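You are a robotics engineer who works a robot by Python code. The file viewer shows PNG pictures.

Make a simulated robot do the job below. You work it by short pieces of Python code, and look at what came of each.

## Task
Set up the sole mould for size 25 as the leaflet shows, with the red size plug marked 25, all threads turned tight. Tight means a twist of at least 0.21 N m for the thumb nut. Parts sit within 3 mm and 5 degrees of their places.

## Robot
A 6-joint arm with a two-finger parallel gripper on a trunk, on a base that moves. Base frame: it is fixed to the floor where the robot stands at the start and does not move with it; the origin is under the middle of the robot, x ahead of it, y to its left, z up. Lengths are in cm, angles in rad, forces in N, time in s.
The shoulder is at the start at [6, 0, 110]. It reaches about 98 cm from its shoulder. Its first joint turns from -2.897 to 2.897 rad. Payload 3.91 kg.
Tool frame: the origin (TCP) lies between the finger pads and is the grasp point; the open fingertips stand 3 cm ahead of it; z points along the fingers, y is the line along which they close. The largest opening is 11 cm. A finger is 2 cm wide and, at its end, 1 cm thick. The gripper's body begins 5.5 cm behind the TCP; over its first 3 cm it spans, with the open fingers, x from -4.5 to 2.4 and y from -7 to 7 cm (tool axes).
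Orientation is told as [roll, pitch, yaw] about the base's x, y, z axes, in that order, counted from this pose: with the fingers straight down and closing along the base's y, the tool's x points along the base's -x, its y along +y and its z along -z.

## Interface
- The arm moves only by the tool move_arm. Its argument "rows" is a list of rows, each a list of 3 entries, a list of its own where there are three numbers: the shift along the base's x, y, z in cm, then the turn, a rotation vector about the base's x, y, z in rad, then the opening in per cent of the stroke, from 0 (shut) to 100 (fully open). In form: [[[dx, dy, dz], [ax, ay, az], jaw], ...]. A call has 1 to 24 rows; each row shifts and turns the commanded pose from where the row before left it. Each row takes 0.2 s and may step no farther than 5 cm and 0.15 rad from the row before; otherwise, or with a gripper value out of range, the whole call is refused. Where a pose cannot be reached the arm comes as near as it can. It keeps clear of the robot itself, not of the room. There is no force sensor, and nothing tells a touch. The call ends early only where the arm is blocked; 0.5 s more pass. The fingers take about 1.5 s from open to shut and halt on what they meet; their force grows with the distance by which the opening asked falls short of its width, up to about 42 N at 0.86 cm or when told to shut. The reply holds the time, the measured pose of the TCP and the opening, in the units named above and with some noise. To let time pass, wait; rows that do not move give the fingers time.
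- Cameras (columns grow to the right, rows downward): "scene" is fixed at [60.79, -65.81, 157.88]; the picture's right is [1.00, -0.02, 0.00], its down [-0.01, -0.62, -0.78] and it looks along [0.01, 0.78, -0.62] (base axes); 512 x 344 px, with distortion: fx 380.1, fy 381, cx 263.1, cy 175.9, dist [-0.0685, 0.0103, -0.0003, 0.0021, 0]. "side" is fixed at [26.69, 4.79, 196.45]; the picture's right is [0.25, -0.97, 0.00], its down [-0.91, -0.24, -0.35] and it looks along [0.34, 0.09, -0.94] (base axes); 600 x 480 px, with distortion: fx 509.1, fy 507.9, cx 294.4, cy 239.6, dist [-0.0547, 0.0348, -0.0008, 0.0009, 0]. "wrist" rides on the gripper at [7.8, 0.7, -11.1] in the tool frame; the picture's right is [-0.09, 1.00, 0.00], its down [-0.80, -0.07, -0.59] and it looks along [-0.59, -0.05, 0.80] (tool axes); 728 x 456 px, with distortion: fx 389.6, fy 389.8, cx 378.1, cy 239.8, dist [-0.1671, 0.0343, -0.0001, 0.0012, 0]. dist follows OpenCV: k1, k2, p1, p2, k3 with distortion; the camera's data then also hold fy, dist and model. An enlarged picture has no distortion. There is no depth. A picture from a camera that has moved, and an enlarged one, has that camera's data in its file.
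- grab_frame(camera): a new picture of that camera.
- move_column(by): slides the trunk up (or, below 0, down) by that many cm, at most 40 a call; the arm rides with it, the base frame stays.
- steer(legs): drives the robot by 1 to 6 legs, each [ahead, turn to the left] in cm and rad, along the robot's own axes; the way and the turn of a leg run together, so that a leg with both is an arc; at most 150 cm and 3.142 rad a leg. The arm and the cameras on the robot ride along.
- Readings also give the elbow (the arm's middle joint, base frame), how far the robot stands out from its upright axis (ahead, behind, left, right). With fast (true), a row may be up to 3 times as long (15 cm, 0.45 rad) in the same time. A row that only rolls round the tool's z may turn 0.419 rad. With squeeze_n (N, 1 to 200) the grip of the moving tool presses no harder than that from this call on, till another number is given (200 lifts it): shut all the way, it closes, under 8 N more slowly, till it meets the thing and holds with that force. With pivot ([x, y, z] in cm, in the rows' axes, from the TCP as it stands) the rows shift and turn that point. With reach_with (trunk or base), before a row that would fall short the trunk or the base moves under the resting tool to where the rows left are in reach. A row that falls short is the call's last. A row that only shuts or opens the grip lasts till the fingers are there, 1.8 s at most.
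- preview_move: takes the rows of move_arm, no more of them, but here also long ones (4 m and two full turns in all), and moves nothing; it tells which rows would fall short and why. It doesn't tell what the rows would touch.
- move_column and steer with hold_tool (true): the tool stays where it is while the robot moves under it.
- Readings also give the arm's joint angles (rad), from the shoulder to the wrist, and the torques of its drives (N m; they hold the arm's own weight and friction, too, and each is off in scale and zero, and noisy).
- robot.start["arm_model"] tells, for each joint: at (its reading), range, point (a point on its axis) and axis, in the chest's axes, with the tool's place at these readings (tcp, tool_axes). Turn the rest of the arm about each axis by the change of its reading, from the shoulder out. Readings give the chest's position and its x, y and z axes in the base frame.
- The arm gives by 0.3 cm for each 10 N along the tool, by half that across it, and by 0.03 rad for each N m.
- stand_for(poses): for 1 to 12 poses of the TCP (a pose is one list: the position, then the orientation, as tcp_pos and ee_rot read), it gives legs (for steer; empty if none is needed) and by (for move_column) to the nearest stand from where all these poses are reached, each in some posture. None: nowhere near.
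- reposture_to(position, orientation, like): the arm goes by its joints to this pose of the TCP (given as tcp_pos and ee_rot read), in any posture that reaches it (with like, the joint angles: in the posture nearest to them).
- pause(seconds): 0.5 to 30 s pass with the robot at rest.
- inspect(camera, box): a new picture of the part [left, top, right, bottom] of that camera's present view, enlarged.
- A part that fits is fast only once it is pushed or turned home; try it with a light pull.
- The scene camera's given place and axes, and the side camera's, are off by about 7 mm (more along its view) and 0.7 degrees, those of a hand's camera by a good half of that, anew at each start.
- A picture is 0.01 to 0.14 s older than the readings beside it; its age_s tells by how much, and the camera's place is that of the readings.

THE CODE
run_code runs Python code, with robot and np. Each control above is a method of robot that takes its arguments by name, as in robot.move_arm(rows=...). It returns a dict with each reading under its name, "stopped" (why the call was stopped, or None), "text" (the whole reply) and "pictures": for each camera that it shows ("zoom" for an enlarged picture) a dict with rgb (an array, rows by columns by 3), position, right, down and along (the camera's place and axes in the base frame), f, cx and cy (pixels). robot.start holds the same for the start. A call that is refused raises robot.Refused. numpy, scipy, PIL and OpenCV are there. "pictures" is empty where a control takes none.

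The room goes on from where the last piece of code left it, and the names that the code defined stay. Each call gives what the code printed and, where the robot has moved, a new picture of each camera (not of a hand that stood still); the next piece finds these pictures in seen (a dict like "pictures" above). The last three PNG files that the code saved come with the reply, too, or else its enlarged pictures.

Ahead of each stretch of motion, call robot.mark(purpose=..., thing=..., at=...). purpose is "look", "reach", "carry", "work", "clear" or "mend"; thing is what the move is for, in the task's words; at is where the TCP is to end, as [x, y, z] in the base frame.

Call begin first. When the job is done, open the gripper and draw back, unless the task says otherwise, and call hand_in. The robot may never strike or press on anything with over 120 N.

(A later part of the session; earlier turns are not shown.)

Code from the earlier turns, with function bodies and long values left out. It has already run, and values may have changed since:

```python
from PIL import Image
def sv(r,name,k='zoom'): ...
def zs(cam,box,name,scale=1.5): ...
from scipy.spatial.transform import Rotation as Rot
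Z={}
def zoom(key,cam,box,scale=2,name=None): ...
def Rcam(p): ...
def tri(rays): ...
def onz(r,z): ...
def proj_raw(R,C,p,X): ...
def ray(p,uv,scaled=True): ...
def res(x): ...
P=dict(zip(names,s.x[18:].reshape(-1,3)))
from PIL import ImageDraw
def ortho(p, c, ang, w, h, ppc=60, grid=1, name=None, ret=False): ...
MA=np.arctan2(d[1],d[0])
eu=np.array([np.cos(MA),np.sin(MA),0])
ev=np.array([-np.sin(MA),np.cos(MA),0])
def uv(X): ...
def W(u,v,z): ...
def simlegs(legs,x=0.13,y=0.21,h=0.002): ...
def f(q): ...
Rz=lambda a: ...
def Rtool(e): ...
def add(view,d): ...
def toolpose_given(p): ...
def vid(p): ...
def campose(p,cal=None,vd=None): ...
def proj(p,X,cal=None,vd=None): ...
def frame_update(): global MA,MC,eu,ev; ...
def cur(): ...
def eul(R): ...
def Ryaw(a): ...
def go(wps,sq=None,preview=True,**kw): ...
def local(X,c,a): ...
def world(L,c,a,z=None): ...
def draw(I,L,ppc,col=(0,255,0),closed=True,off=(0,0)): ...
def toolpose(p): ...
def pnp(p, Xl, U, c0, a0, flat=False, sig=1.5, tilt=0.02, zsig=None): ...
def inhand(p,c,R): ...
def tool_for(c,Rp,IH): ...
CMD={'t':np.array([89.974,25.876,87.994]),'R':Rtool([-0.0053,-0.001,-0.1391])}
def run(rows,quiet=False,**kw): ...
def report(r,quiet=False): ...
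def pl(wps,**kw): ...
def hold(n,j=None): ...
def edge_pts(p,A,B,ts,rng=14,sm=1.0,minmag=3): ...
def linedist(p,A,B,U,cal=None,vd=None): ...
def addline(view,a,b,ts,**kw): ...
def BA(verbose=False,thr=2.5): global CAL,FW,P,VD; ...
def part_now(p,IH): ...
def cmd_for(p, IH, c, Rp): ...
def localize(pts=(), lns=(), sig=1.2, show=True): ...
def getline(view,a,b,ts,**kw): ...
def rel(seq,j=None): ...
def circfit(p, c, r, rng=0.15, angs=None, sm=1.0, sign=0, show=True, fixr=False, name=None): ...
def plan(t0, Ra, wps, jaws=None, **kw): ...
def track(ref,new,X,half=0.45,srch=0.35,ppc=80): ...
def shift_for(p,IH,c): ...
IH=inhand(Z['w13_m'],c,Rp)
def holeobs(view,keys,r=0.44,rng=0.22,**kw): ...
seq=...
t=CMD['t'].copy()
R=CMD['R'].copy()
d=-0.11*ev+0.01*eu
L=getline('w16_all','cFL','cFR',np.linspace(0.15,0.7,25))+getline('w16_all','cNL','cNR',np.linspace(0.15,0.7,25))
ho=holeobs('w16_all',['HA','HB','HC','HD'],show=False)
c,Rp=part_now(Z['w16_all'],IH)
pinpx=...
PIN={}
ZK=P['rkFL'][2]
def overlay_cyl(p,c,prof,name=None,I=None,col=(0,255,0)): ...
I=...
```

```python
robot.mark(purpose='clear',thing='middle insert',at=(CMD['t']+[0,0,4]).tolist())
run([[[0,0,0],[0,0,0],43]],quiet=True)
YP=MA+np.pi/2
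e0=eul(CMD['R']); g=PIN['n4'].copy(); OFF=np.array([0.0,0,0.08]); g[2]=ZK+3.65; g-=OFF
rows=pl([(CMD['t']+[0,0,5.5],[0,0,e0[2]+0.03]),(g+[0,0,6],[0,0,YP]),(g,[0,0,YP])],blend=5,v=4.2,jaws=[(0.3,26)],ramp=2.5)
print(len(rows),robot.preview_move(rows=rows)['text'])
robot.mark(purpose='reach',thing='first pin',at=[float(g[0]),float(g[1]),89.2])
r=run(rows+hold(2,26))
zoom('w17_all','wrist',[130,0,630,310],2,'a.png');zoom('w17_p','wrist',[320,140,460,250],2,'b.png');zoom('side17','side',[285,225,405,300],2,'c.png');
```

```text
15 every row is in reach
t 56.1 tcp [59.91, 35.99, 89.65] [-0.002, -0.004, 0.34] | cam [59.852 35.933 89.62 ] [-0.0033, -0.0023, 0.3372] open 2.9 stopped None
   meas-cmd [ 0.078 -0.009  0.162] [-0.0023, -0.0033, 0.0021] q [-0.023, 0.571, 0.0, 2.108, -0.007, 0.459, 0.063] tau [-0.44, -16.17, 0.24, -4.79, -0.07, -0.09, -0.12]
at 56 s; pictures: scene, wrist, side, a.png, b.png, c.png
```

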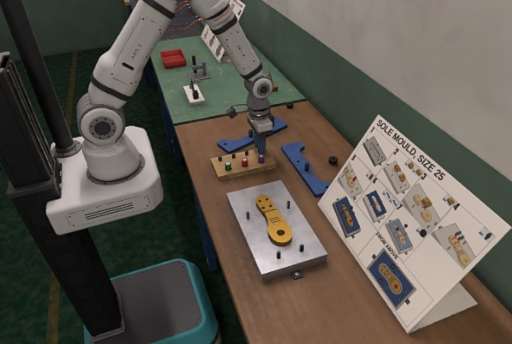

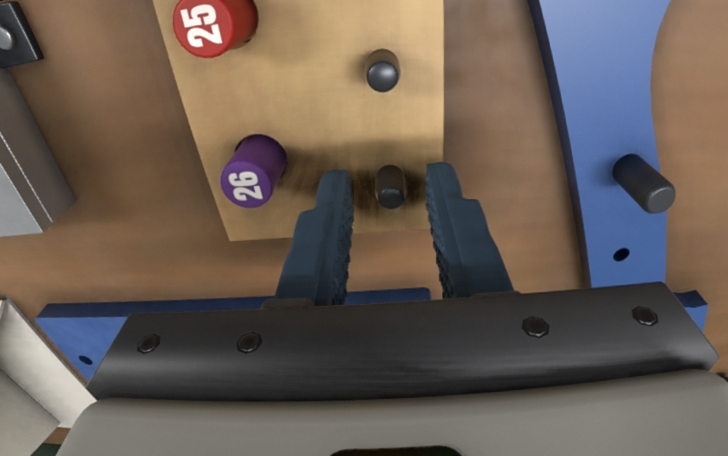

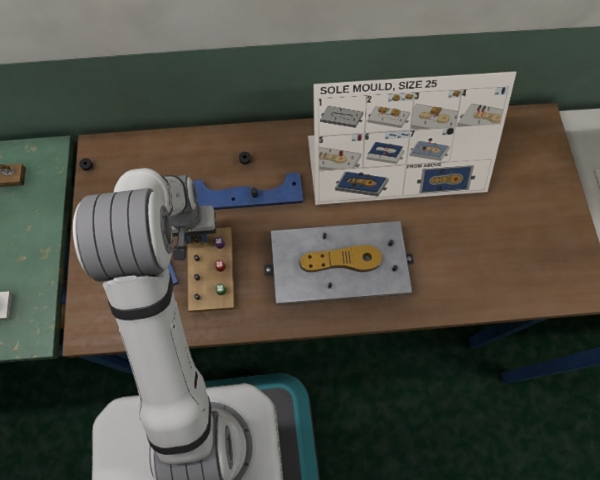

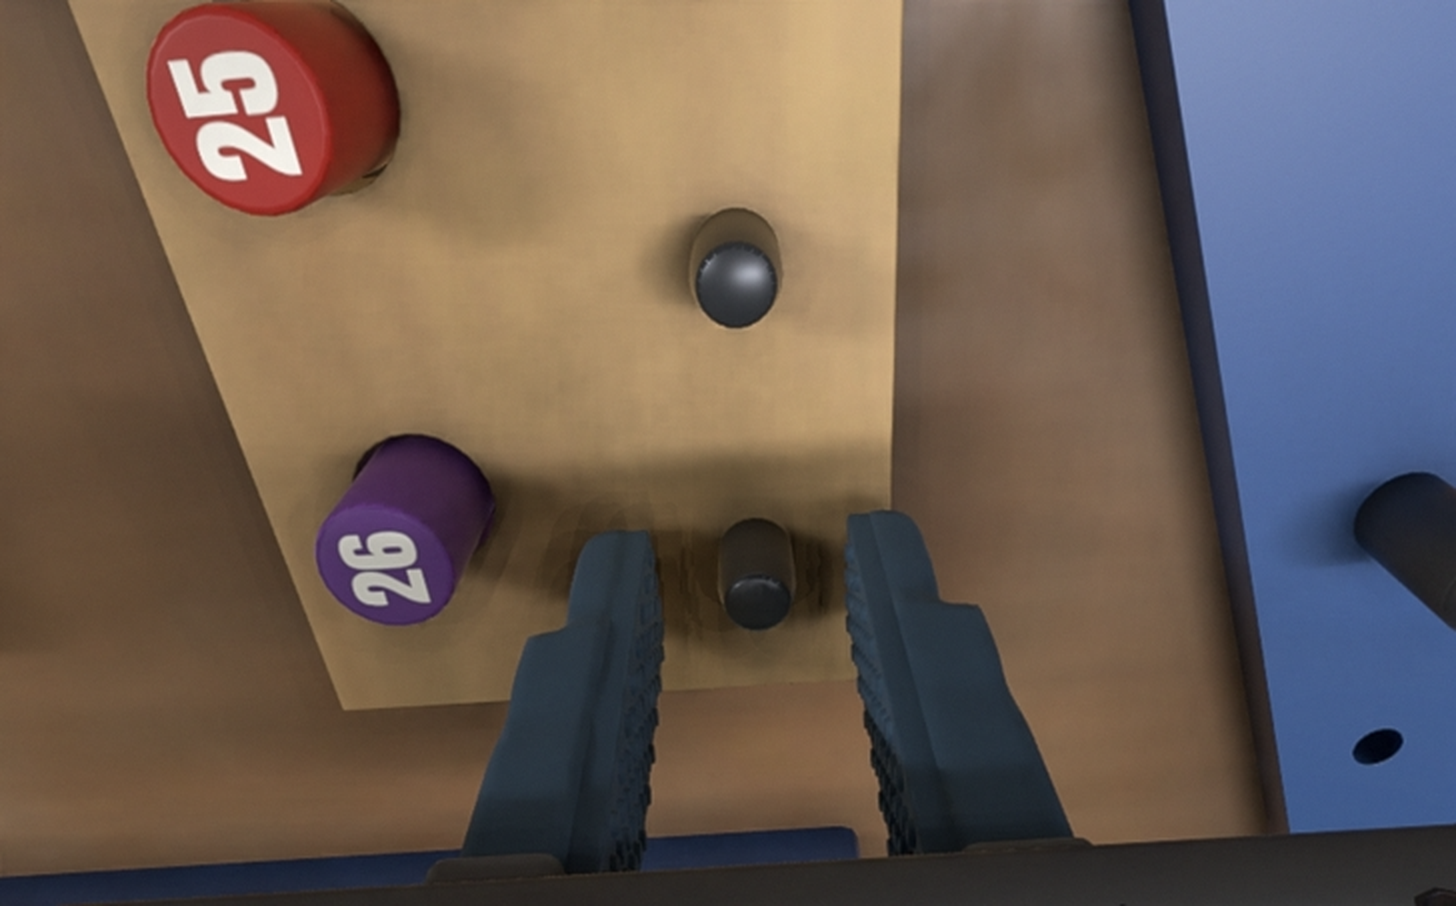

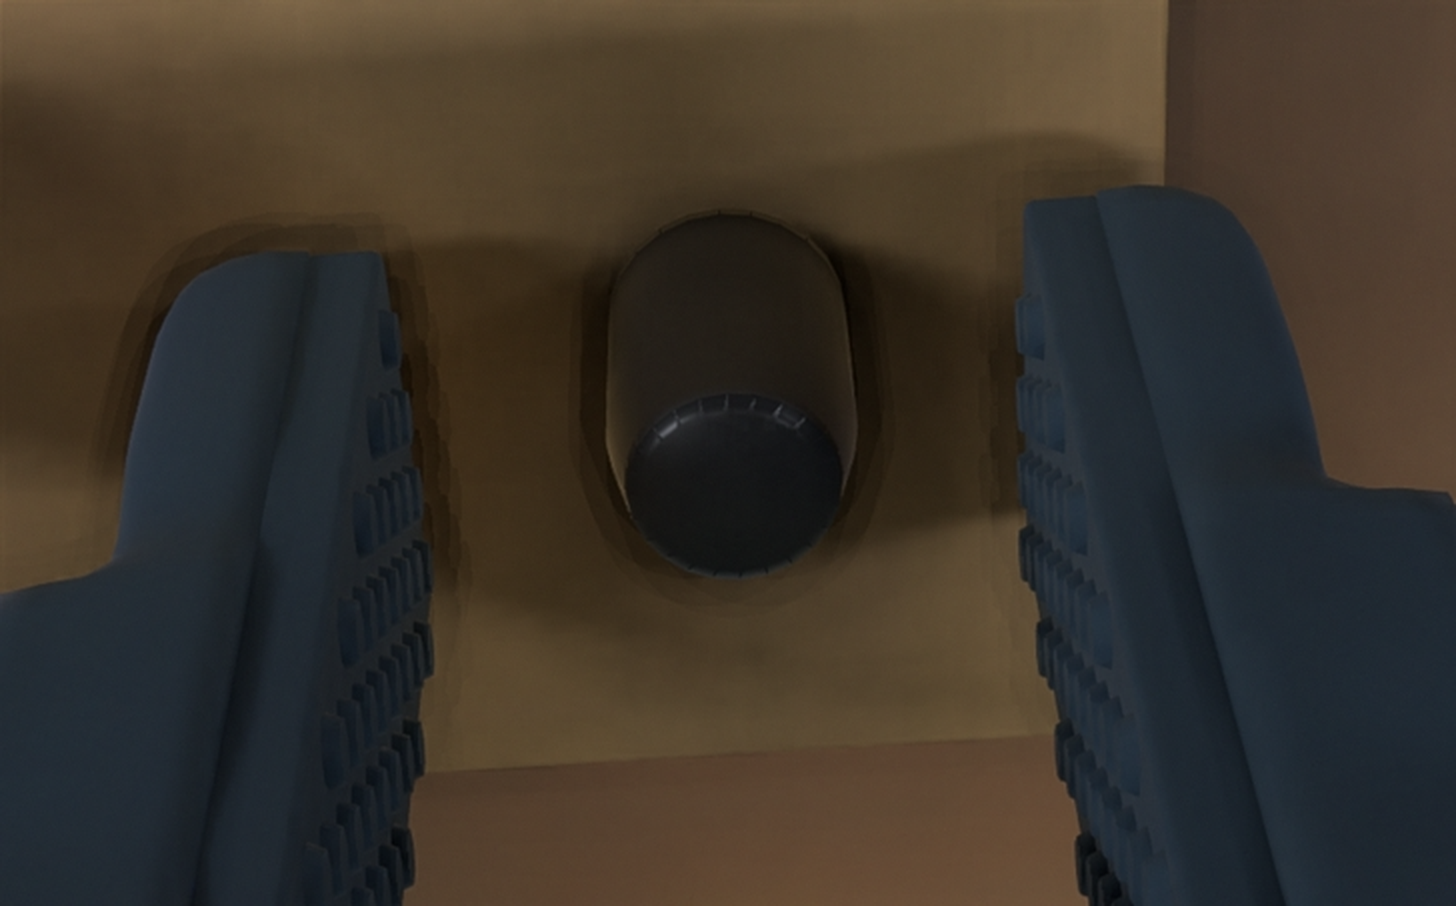

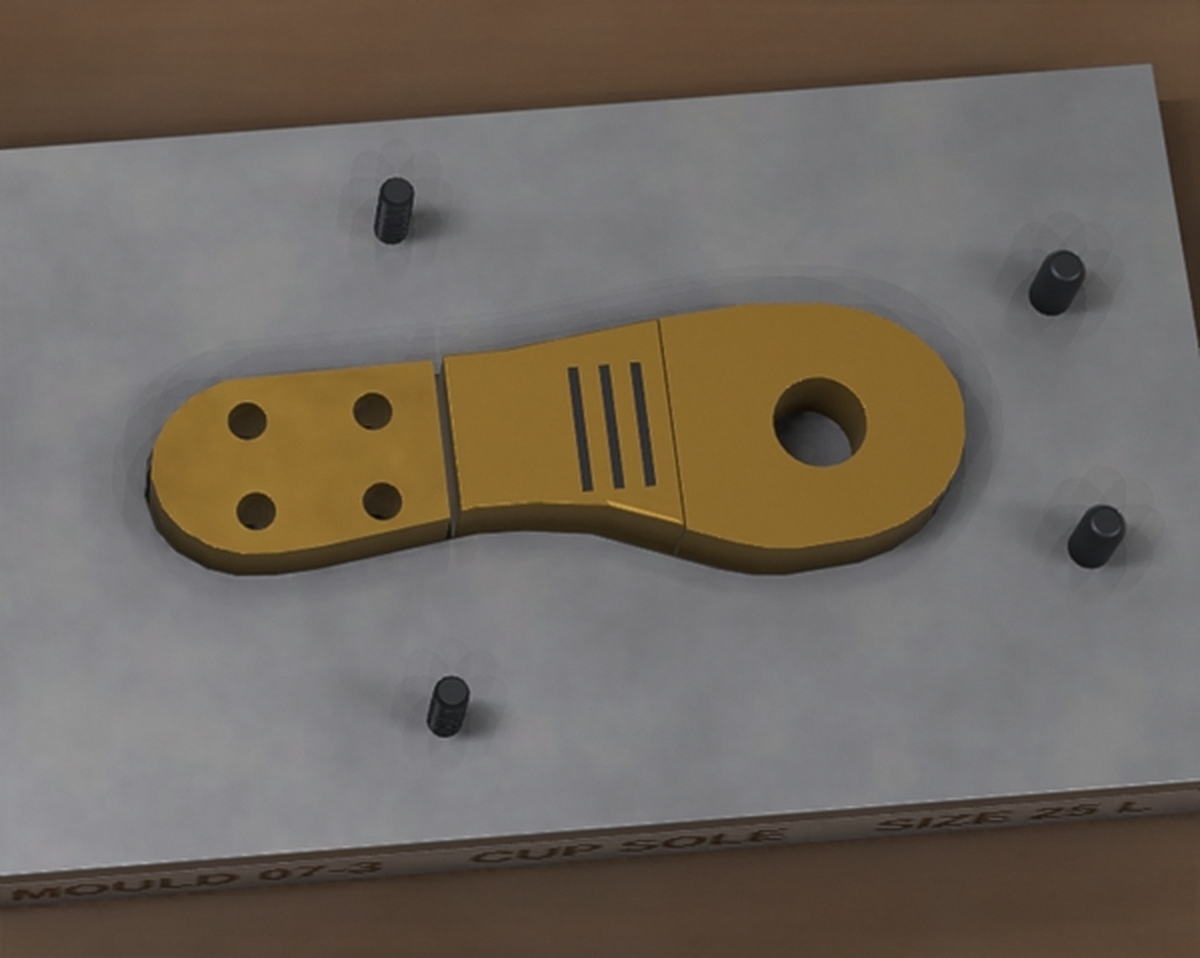

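```python
c26,_=circfit(Z['w17_all'],onz(ray(Z['w17_all'],(388,562)),P['p26'][2]),0.95,rng=0.1)
c25,_=circfit(Z['w17_all'],onz(ray(Z['w17_all'],(240,110)),P['p25'][2]),0.95,rng=0.1)
cA,_=circfit(Z['w17_all'],onz(ray(Z['w17_all'],(1378,746)),P['A_h2'][2]),0.45,rng=0.1)
add('w17_all',{'rkFR':(343,710),'A_h2':tuple(proj(Z['w17_all'],cA)[0])})
addline('w17_all','rkFL','rkNL',np.linspace(0.2,0.55,20)); addline('w17_all','rkFR','rkNR',np.linspace(0.02,0.35,20)); addline('w17_p','rkFL','rkFR',np.linspace(0.1,0.3,20),rng=25)
BA()
ZK=P['rkFL'][2]
p=Z['w17_p']
ct,rt=circfit(p,onz(ray(p,(735,488)),ZK+1.68),0.51,rng=0.06,angs=YP+np.linspace(-1.3,1.3,30))
cb,rb=circfit(p,onz(ray(p,(731,318)),ZK),0.6,rng=0.08,angs=YP+np.pi+np.linspace(-1.5,1.5,30))
t,R=toolpose(p); print('tool',t,'pin base in tool',R.T@(cb-t),'top',R.T@(ct-t),'off',t-CMD['t'])
overlay_cyl(p,cb,[(0.6,ZK),(0.6,ZK+1.15),(0.51,ZK+1.68)],'a.png');
```

```text
circle [60.242 30.651 88.044] uv [-26.929   6.467] r 0.95 inl 47 / 72
circle [55.072 28.871 88.045] uv [-26.948   0.999] r 0.938 inl 38 / 72
circle [61.075 48.941 85.323] uv [-43.929  13.265] r 0.435 inl 48 / 72
w17_all rkFL rkNL 18 / 18 [2.5 3.4 4.1 3.9]
w17_all rkFR rkNR 20 / 20 [4.4 4.6 5.1 6. ]
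w17_p rkFL rkFR 17 / 18 [7.3 6.5 7.1 6.2]
cost 88.2 n 518 p 223 fw 0.972
wrist cal [-0.4284 -0.1058  0.6114  0.0005 -0.0007  0.0024] sd [0.0213 0.0256 0.036  0.0012 0.001  0.001 ] sd pt0 [0.0307 0.0307 0.0495]
  view [ 36.15   3.32 124.51] [-0.0323  0.1076  0.0101  0.      0.0007 -0.0006]
  view [ 45.43  33.04 124.46] [-0.0305  0.0144  0.023  -0.0016  0.0005  0.001 ]
  view [ 52.23  34.02 100.75] [ 0.007  -0.0401  0.0494  0.0004 -0.0003  0.0001]
  view [ 60.68  12.28 103.96] [-0.0149 -0.086  -0.0183 -0.0001 -0.0004  0.0001]
  view [ 63.23   1.02 103.28] [ 0.0054 -0.0276 -0.0018  0.0007 -0.0008  0.0006]
  view [ 66.37  -9.94 102.55] [0.0873 0.0449 0.0272 0.0005 0.     0.0003]
  view [ 77.36  38.4  103.78] [ 0.0011  0.0734  0.077   0.0026  0.0004 -0.0013]
  view [ 81.03  53.58 103.61] [ 0.0322 -0.0011 -0.0599 -0.0004 -0.0002 -0.0005]
  view [ 82.43  26.87 103.83] [-0.041  -0.0298 -0.0105 -0.0006  0.0004  0.0004]
m1 [76.698 64.843 86.253] {'scene_p2': [-0.4, -2.8]}
m4b [72.79  62.058 83.992] {'w7_r': [0.7, 2.6]}
plate 29.958 16.927 [62.986  3.093 86.839] -1.2358320034990986 {'sF': [-3.006, 5.792, 89.32], 'sN': [-3.016, -5.793, 89.337], 'dF': [11.777, 3.0, 88.84], 'dN': [11.777, -2.971, 88.841]}
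circle [59.778 35.938 87.547] uv [-32.074   7.767] r 0.499 inl 28 / 30
circle [59.83  35.953 85.867] uv [-32.072   7.822] r 0.603 inl 26 / 30
tool [59.862 35.898 89.673] pin base in tool [0.022 0.075 3.806] top [0.072 0.072 2.126] off [ 0.087 -0.044  0.214]
at 56 s; pictures: a.png
```

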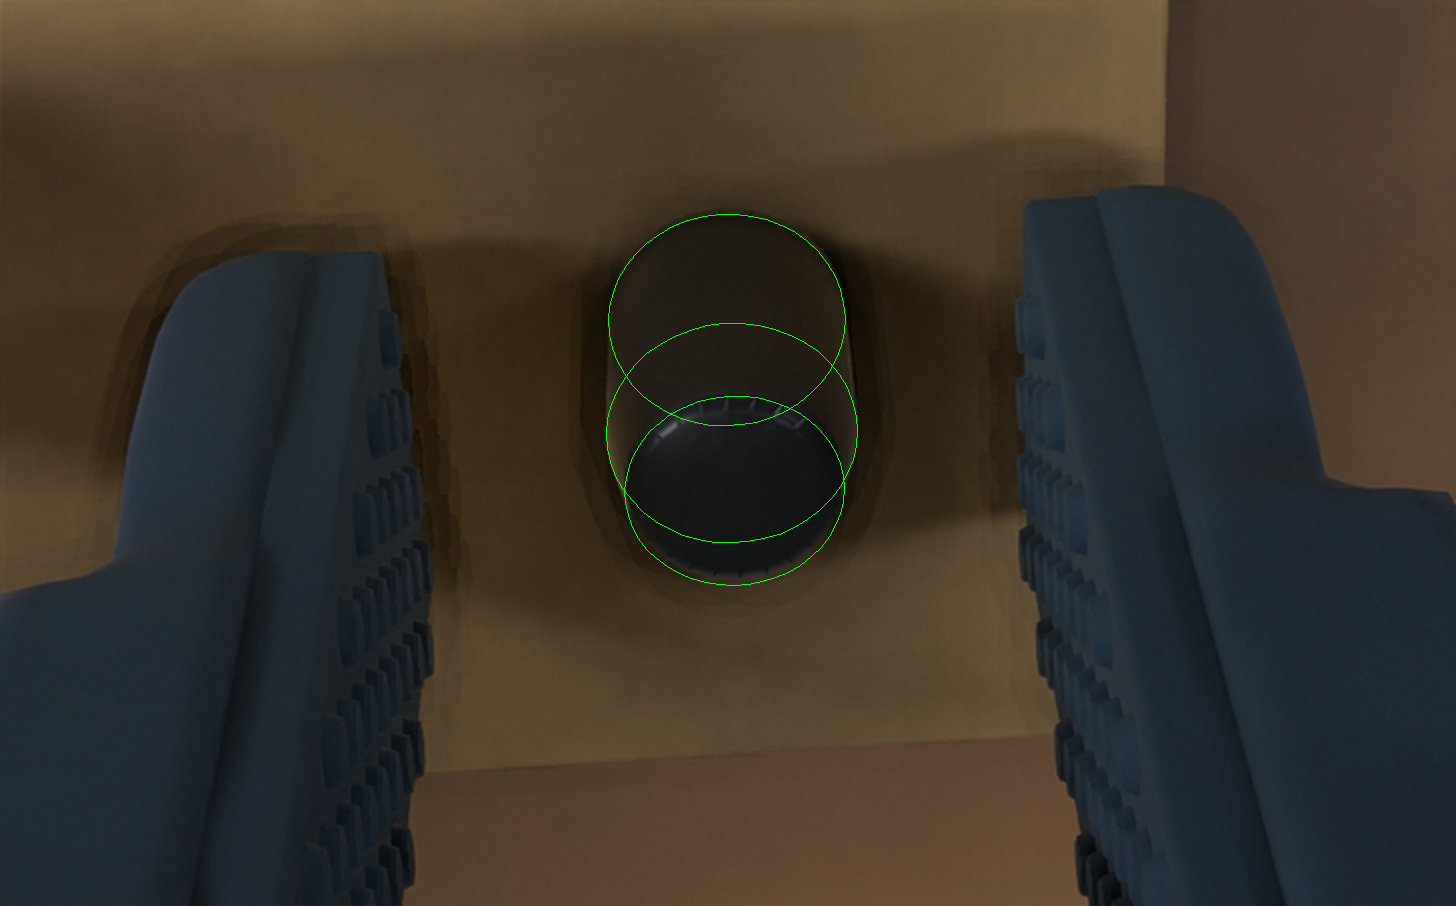

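```python
d=cb-t; d[2]=-0.52
r=run(rel([(CMD['t']+0.6*d,CMD['R']),(CMD['t']+d,CMD['R'])])+hold(1)+[[[0,0,0],[0,0,0],0]])
def rack_loc(tag,ref=None):
    zoom(tag+'_all','wrist',[130,0,630,310],2)
    p=Z[tag+'_all']; return p
zoom('w18_all','wrist',[130,0,630,310],2,'a.png');zoom('w18_p','wrist',[320,140,460,250],2,'b.png')
L=getline('w18_all','rkFL','rkNL',np.linspace(0.2,0.55,20))+getline('w18_all','rkFR','rkNR',np.linspace(0.02,0.35,20))+getline('w18_all','rkFL','rkFR',np.linspace(0.72,0.98,20))
localize([track('w17_all','w18_all',k,half=0.7) for k in('p26','p25','A_h2')],L)
t,R=toolpose(Z['w18_p']); print(t,t[2]-ZK,t-CMD['t'])
```

```text
t 57.3 tcp [59.83, 36.08, 89.11] [-0.002, -0.003, 0.338] | cam [59.806 36.042 89.014] [-0.0029, -0.0016, 0.3356] open 1.03 stopped None
   meas-cmd [0.063 0.045 0.075] [-0.0022, -0.0024, 0.0006] q [-0.024, 0.583, 0.0, 2.11, -0.009, 0.447, 0.065] tau [-0.37, -16.3, 0.46, -4.3, -0.03, -0.09, -0.1]
w18_all rkFL rkNL 18 / 18 [4.3 5.3 6.  6.7]
w18_all rkFR rkNR 20 / 20 [ 8.6  9.4 10.5 11.9]
w18_all rkFL rkFR 20 / 20 [3.  3.3 3.1 3.4]
track 0.99 -0.151 -0.024 [373.6 591. ]
track 0.99 -0.157 0.039 [216.3 129.5]
track 1.0 0.037 -0.058 [1387.5  767. ]
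view delta [-0.027 -0.097  0.134] [-0.0006, -0.0007, 0.001] res [-0.1 -0.4 -0.3 -0.3  0.6 -0.1 -0.3  0.2  0.3  0.2 -0.3 -0.1  0.   0.4  0.2  0.5  0.2  0.4]
[59.785 35.946 89.153] 3.2862521990325604 [ 0.042 -0.051  0.214]
at 57 s; pictures: scene, wrist, side, a.png, b.png
```

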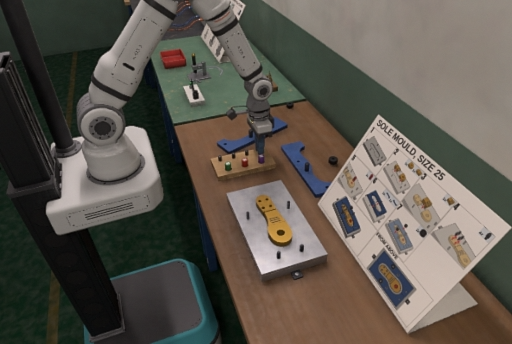

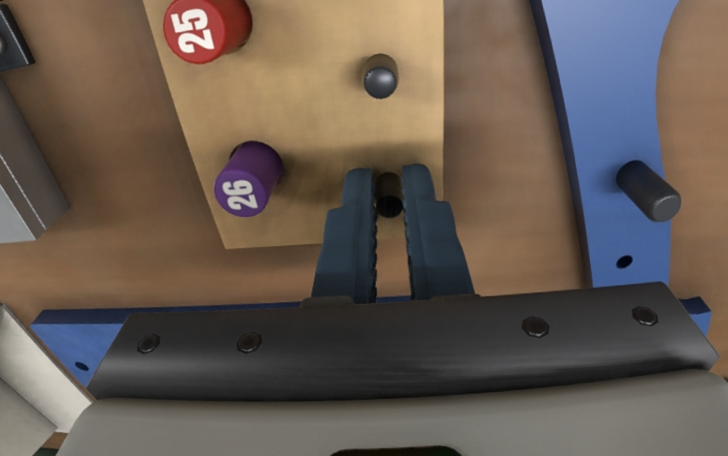

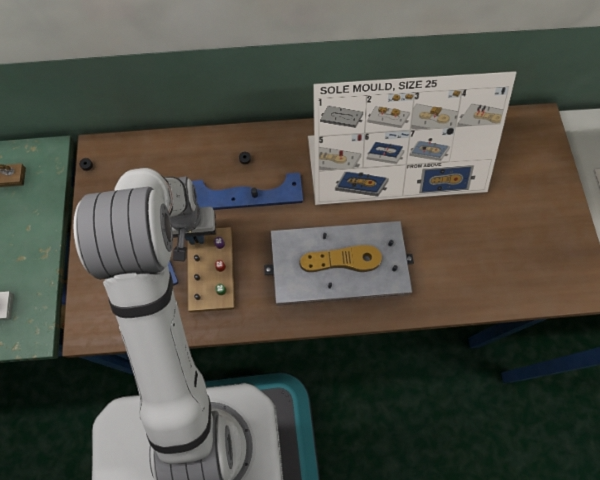

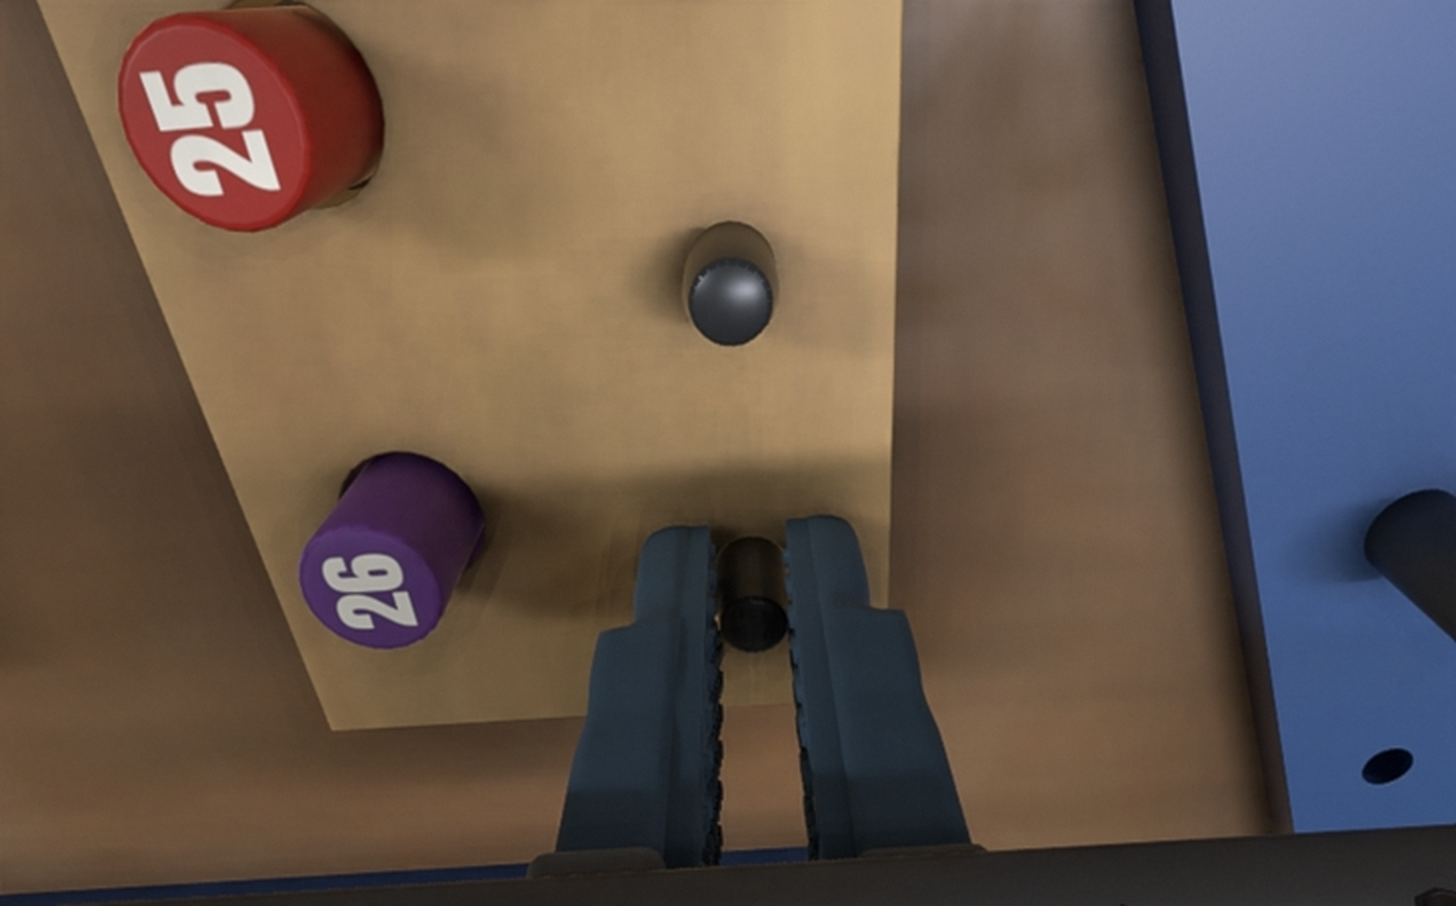

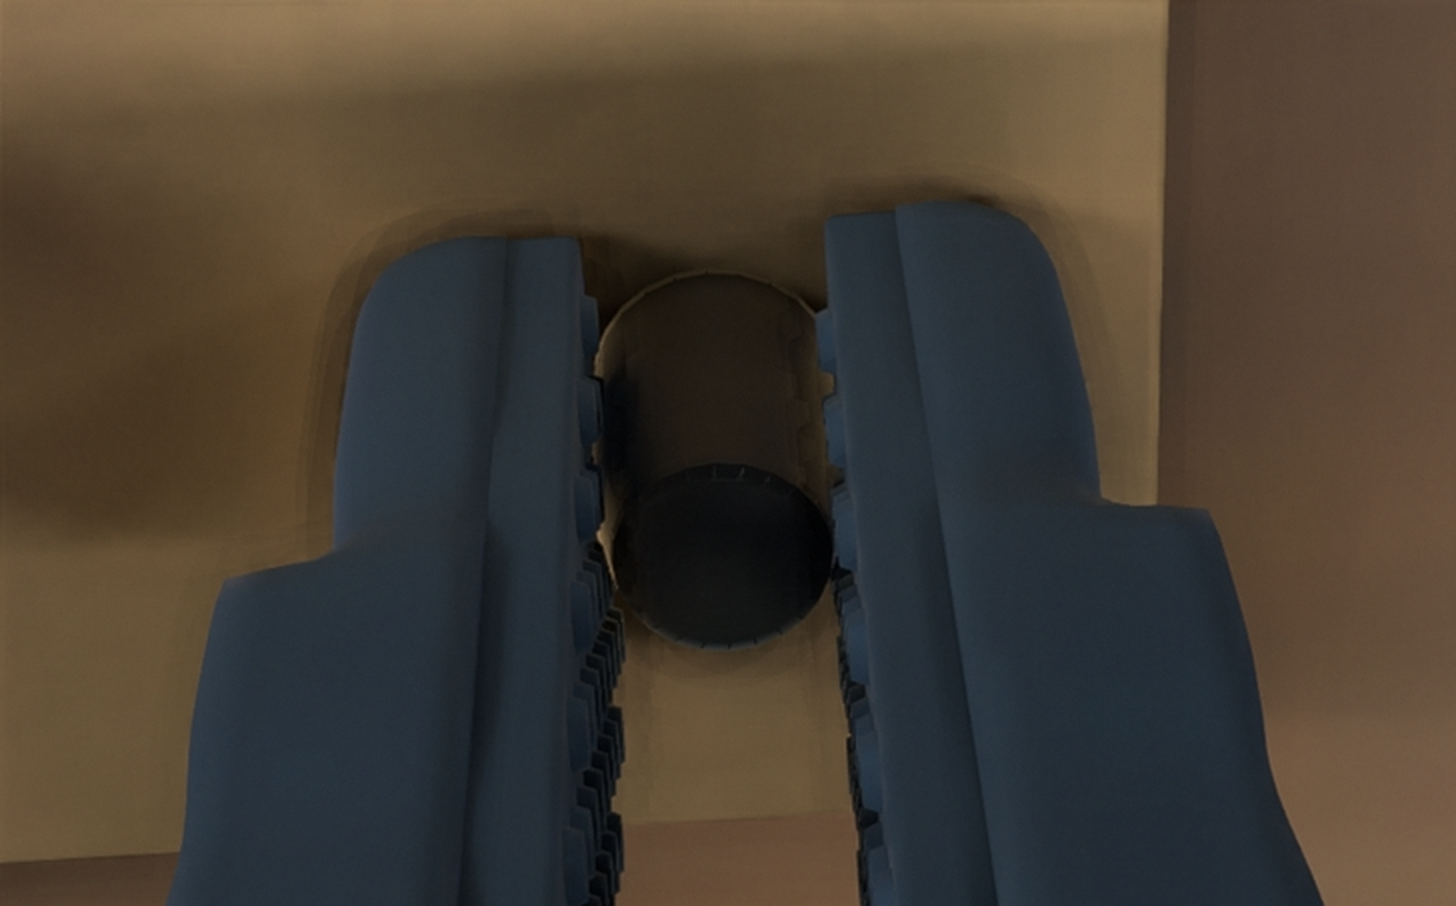

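```python
p=Z['w18_p']
cb,rb=circfit(p,onz(ray(p,(718,380)),ZK),0.6,rng=0.06,angs=YP+np.pi+np.linspace(-1.0,1.0,30),fixr=True)
ct,rt=circfit(p,onz(ray(p,(724,558)),ZK+1.68),0.5,rng=0.06,angs=YP+np.linspace(-1.2,1.2,30),fixr=True)
t,R=toolpose(p); print(R.T@(cb-t),R.T@(ct-t))
PB=R.T@(cb-t)
ZH=P['HA'][2]
OFF=np.array([0.05,-0.05,0.18])
tt=P['HC']+[0,0,1.9]-Ryaw(YP)@PB-OFF
t0=CMD['t'].copy()
rows=rel([(t0+[0,0,0.4],CMD['R']),(t0+[0,0,1.3],CMD['R'])])
rows+=plan(t0+[0,0,1.3],CMD['R'],[(t0+[0,0,6.3],CMD['R']),(tt+[0,0,2.2],CMD['R']),(tt,CMD['R'])],v=3.8,blend=3.5,ramp=1.5)
print(len(rows),robot.preview_move(rows=rows)['text'])
robot.mark(purpose='carry',thing='first pin',at=(tt-[0,0,1.9]).tolist())
r=run(rows+hold(2))
zoom('w19_all','wrist',[130,0,630,310],2,'a.png');zoom('w19_p','wrist',[320,100,460,230],2,'b.png');zoom('sc19','scene',[238,178,292,222],2.5,'c.png');
```

```text
circle [59.829 35.938 85.867] uv [-32.057   7.816] r 0.6 inl 24 / 30
circle [59.778 35.944 87.547] uv [-32.081   7.769] r 0.5 inl 27 / 30
[-0.032 -0.011  3.286] [0.011 0.006 1.606]
12 every row is in reach
t 60.5 tcp [61.59, 9.9, 93.46] [0.0, -0.003, 0.338] | cam [61.567  9.706 93.388] [-0.0013, -0.0009, 0.3383] open 1.03 stopped None
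   meas-cmd [ 0.    -0.173 -0.076] [-0.0009, -0.0012, 0.0032] q [0.578, 0.476, 0.0, 2.129, 0.002, 0.536, -0.545] tau [-0.66, -14.78, 0.27, -5.16, -0.09, 0.05, -0.06]
at 60 s; pictures: scene, wrist, side, a.png, b.png, c.png
```

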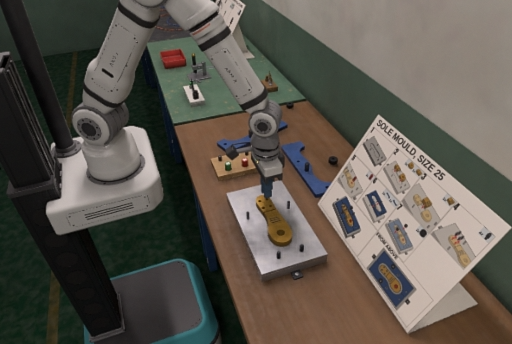

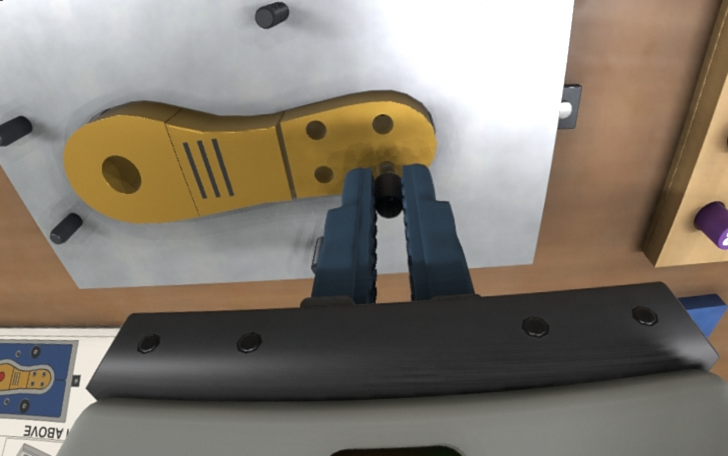

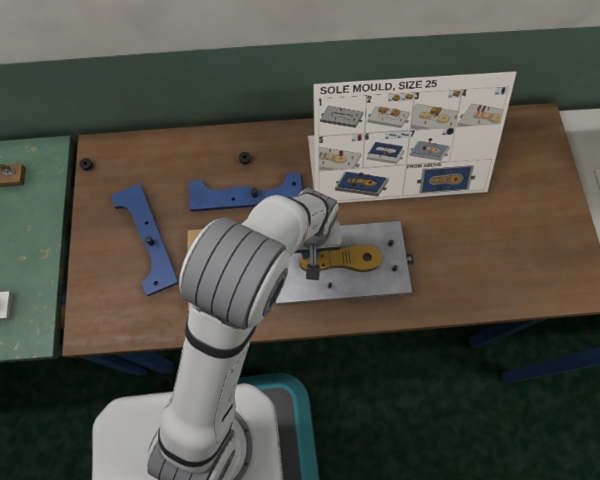

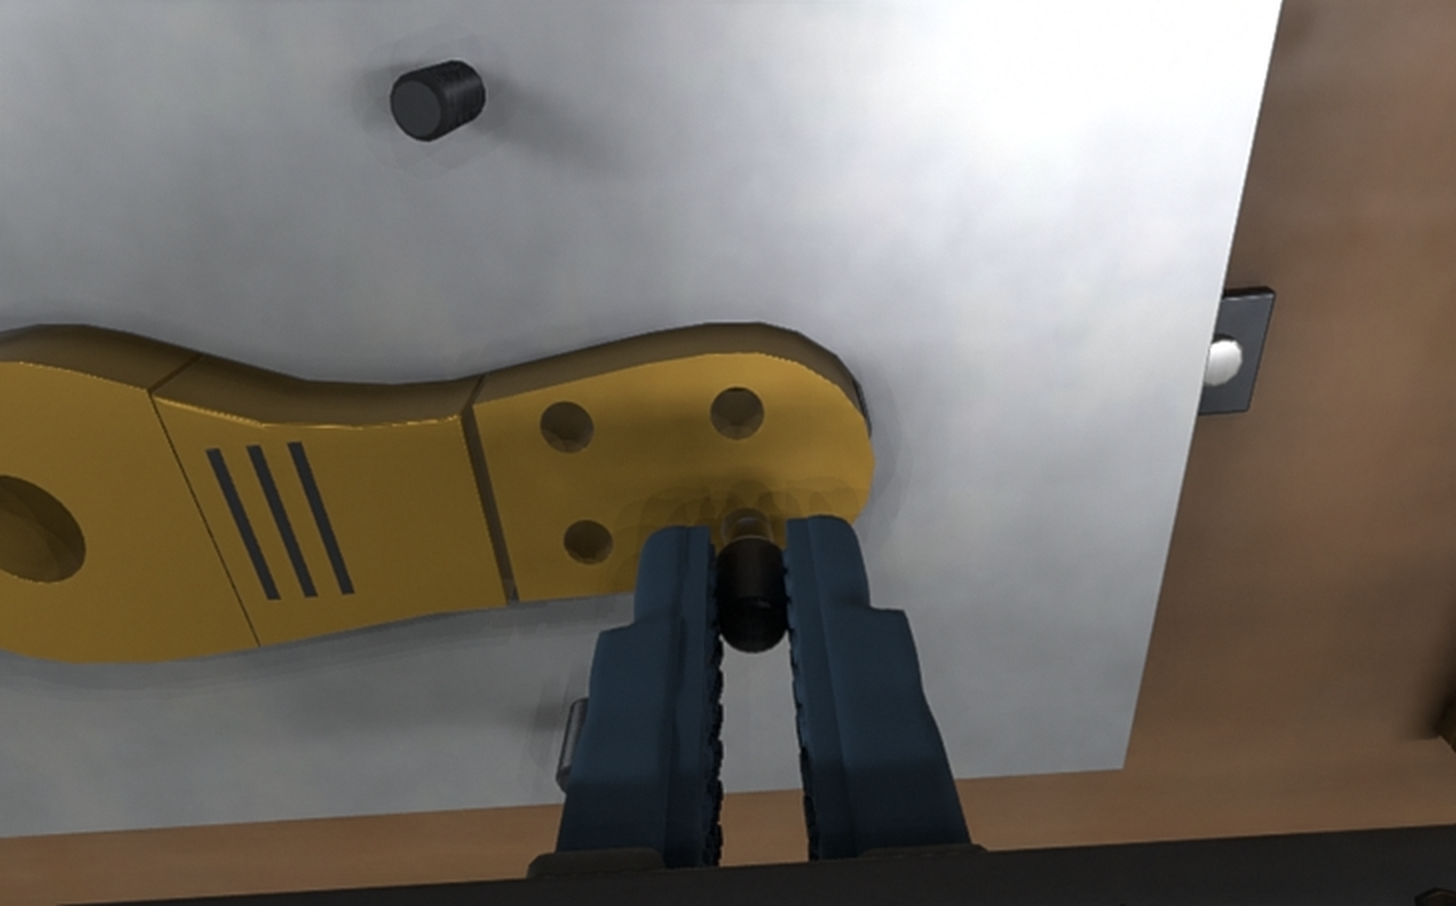

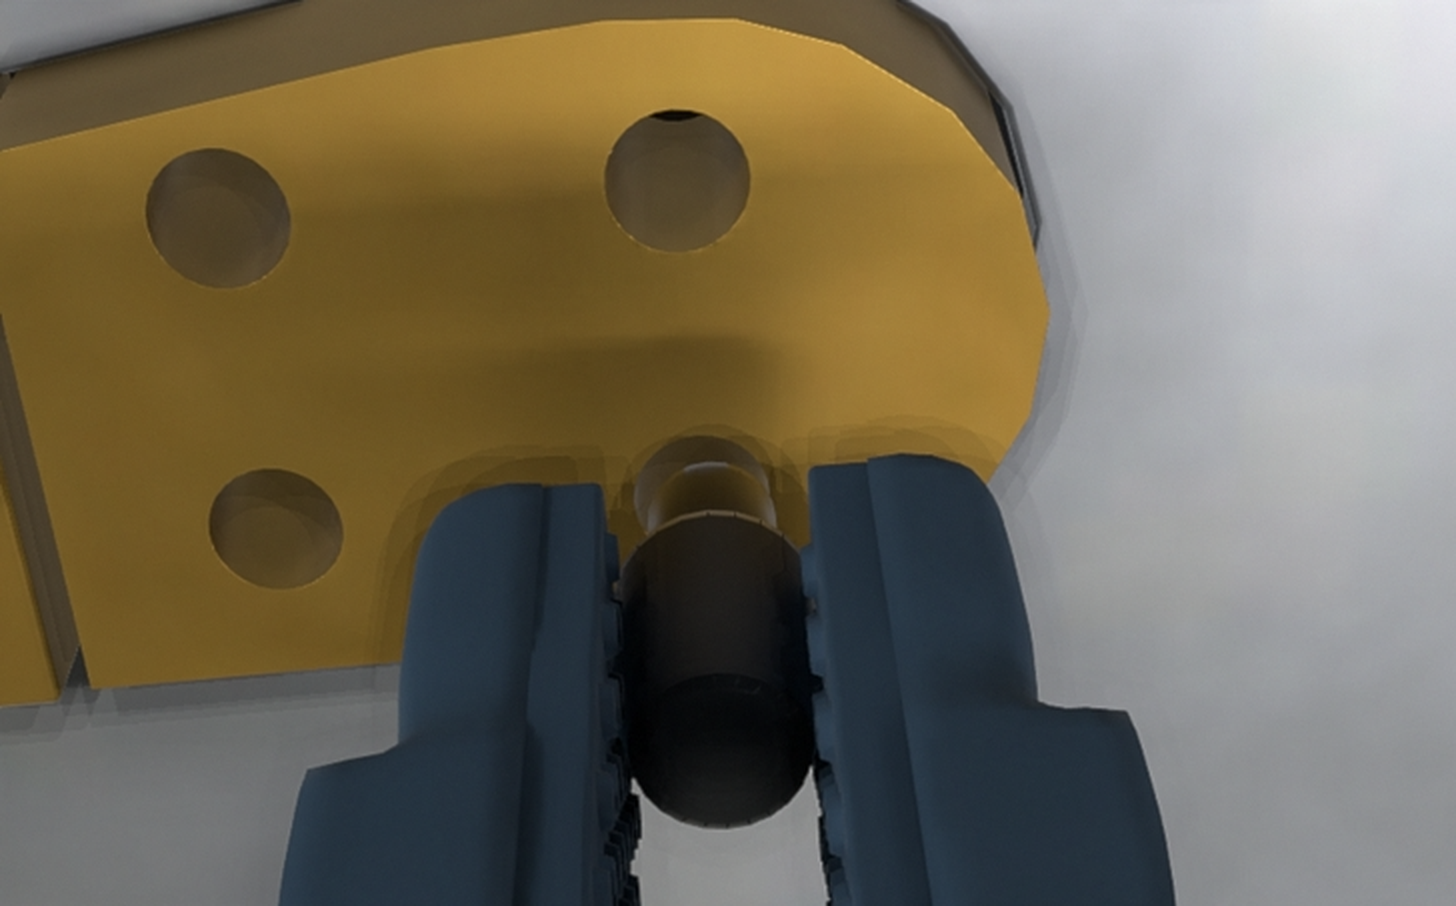

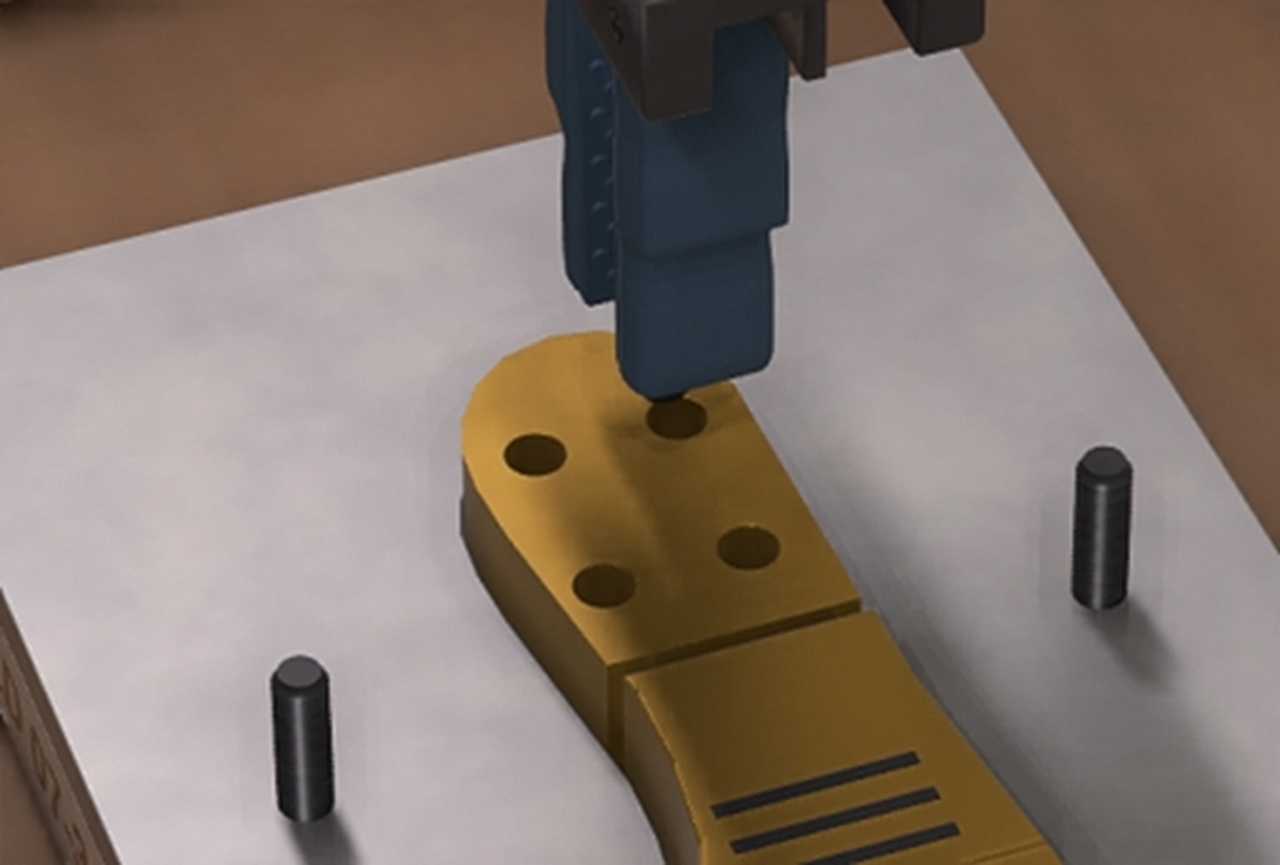

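```python
def heel_loc(tag,keys):
    L=getline(tag+'_all','cFL','cFR',np.r_[np.linspace(0.02,0.1,5),np.linspace(0.5,0.75,10)])+getline(tag+'_all','cFL','cNL',np.r_[np.linspace(0.03,0.3,8),np.linspace(0.65,0.85,8)])
    ho=holeobs(tag+'_p',keys,show=False)
    localize([(tag+'_p',k,u) for k,u in ho.items()],L)
heel_loc('w19',['HA','HB','HD'])
p=Z['w19_p']; t,R=toolpose(p); pb=t+R@PB
print('shoulder',uv(pb),'hole',uv(P['HC']),'off',t-CMD['t'],eul(R))
I=overlay_cyl(p,pb,[(0.6,pb[2]),(0.5,pb[2]+1.68),(0.38,pb[2]-1.0),(0.38,pb[2]-1.2)])
overlay_cyl(p,P['HC'],[(0.436,P['HC'][2])],I=I,col=(255,0,0)).crop((560,380,880,860)).resize((960,1440),Image.LANCZOS).save('a.png')
q=zoom('w19_z','wrist',[365,150,410,195],2); Image.fromarray(np.clip(q['rgb'].astype(float)*1.8,0,255).astype(np.uint8)).resize((1456,912),Image.LANCZOS).save('b.png')
```

```text
w19_all cFL cFR 15 / 15 [ 1.4  0.  -0.1 -0.2]
w19_all cFL cNL 15 / 15 [ -8.6  -9.5 -13.3 -14.9]
view delta [-0.104  0.118  0.063] [0.0017, 0.0003, -0.0003] res [ 0.2 -0.2  0.3 -0.4 -0.4  0.   0.8  0.3  0.4  0.5  0.4  0.4 -0.5 -0.7]
shoulder [-6.865  0.813 90.165] hole [-6.802  0.953 88.457] off [-0.107 -0.038 -0.012] [ 0.    -0.001  0.338]
at 60 s; pictures: a.png, b.png
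```

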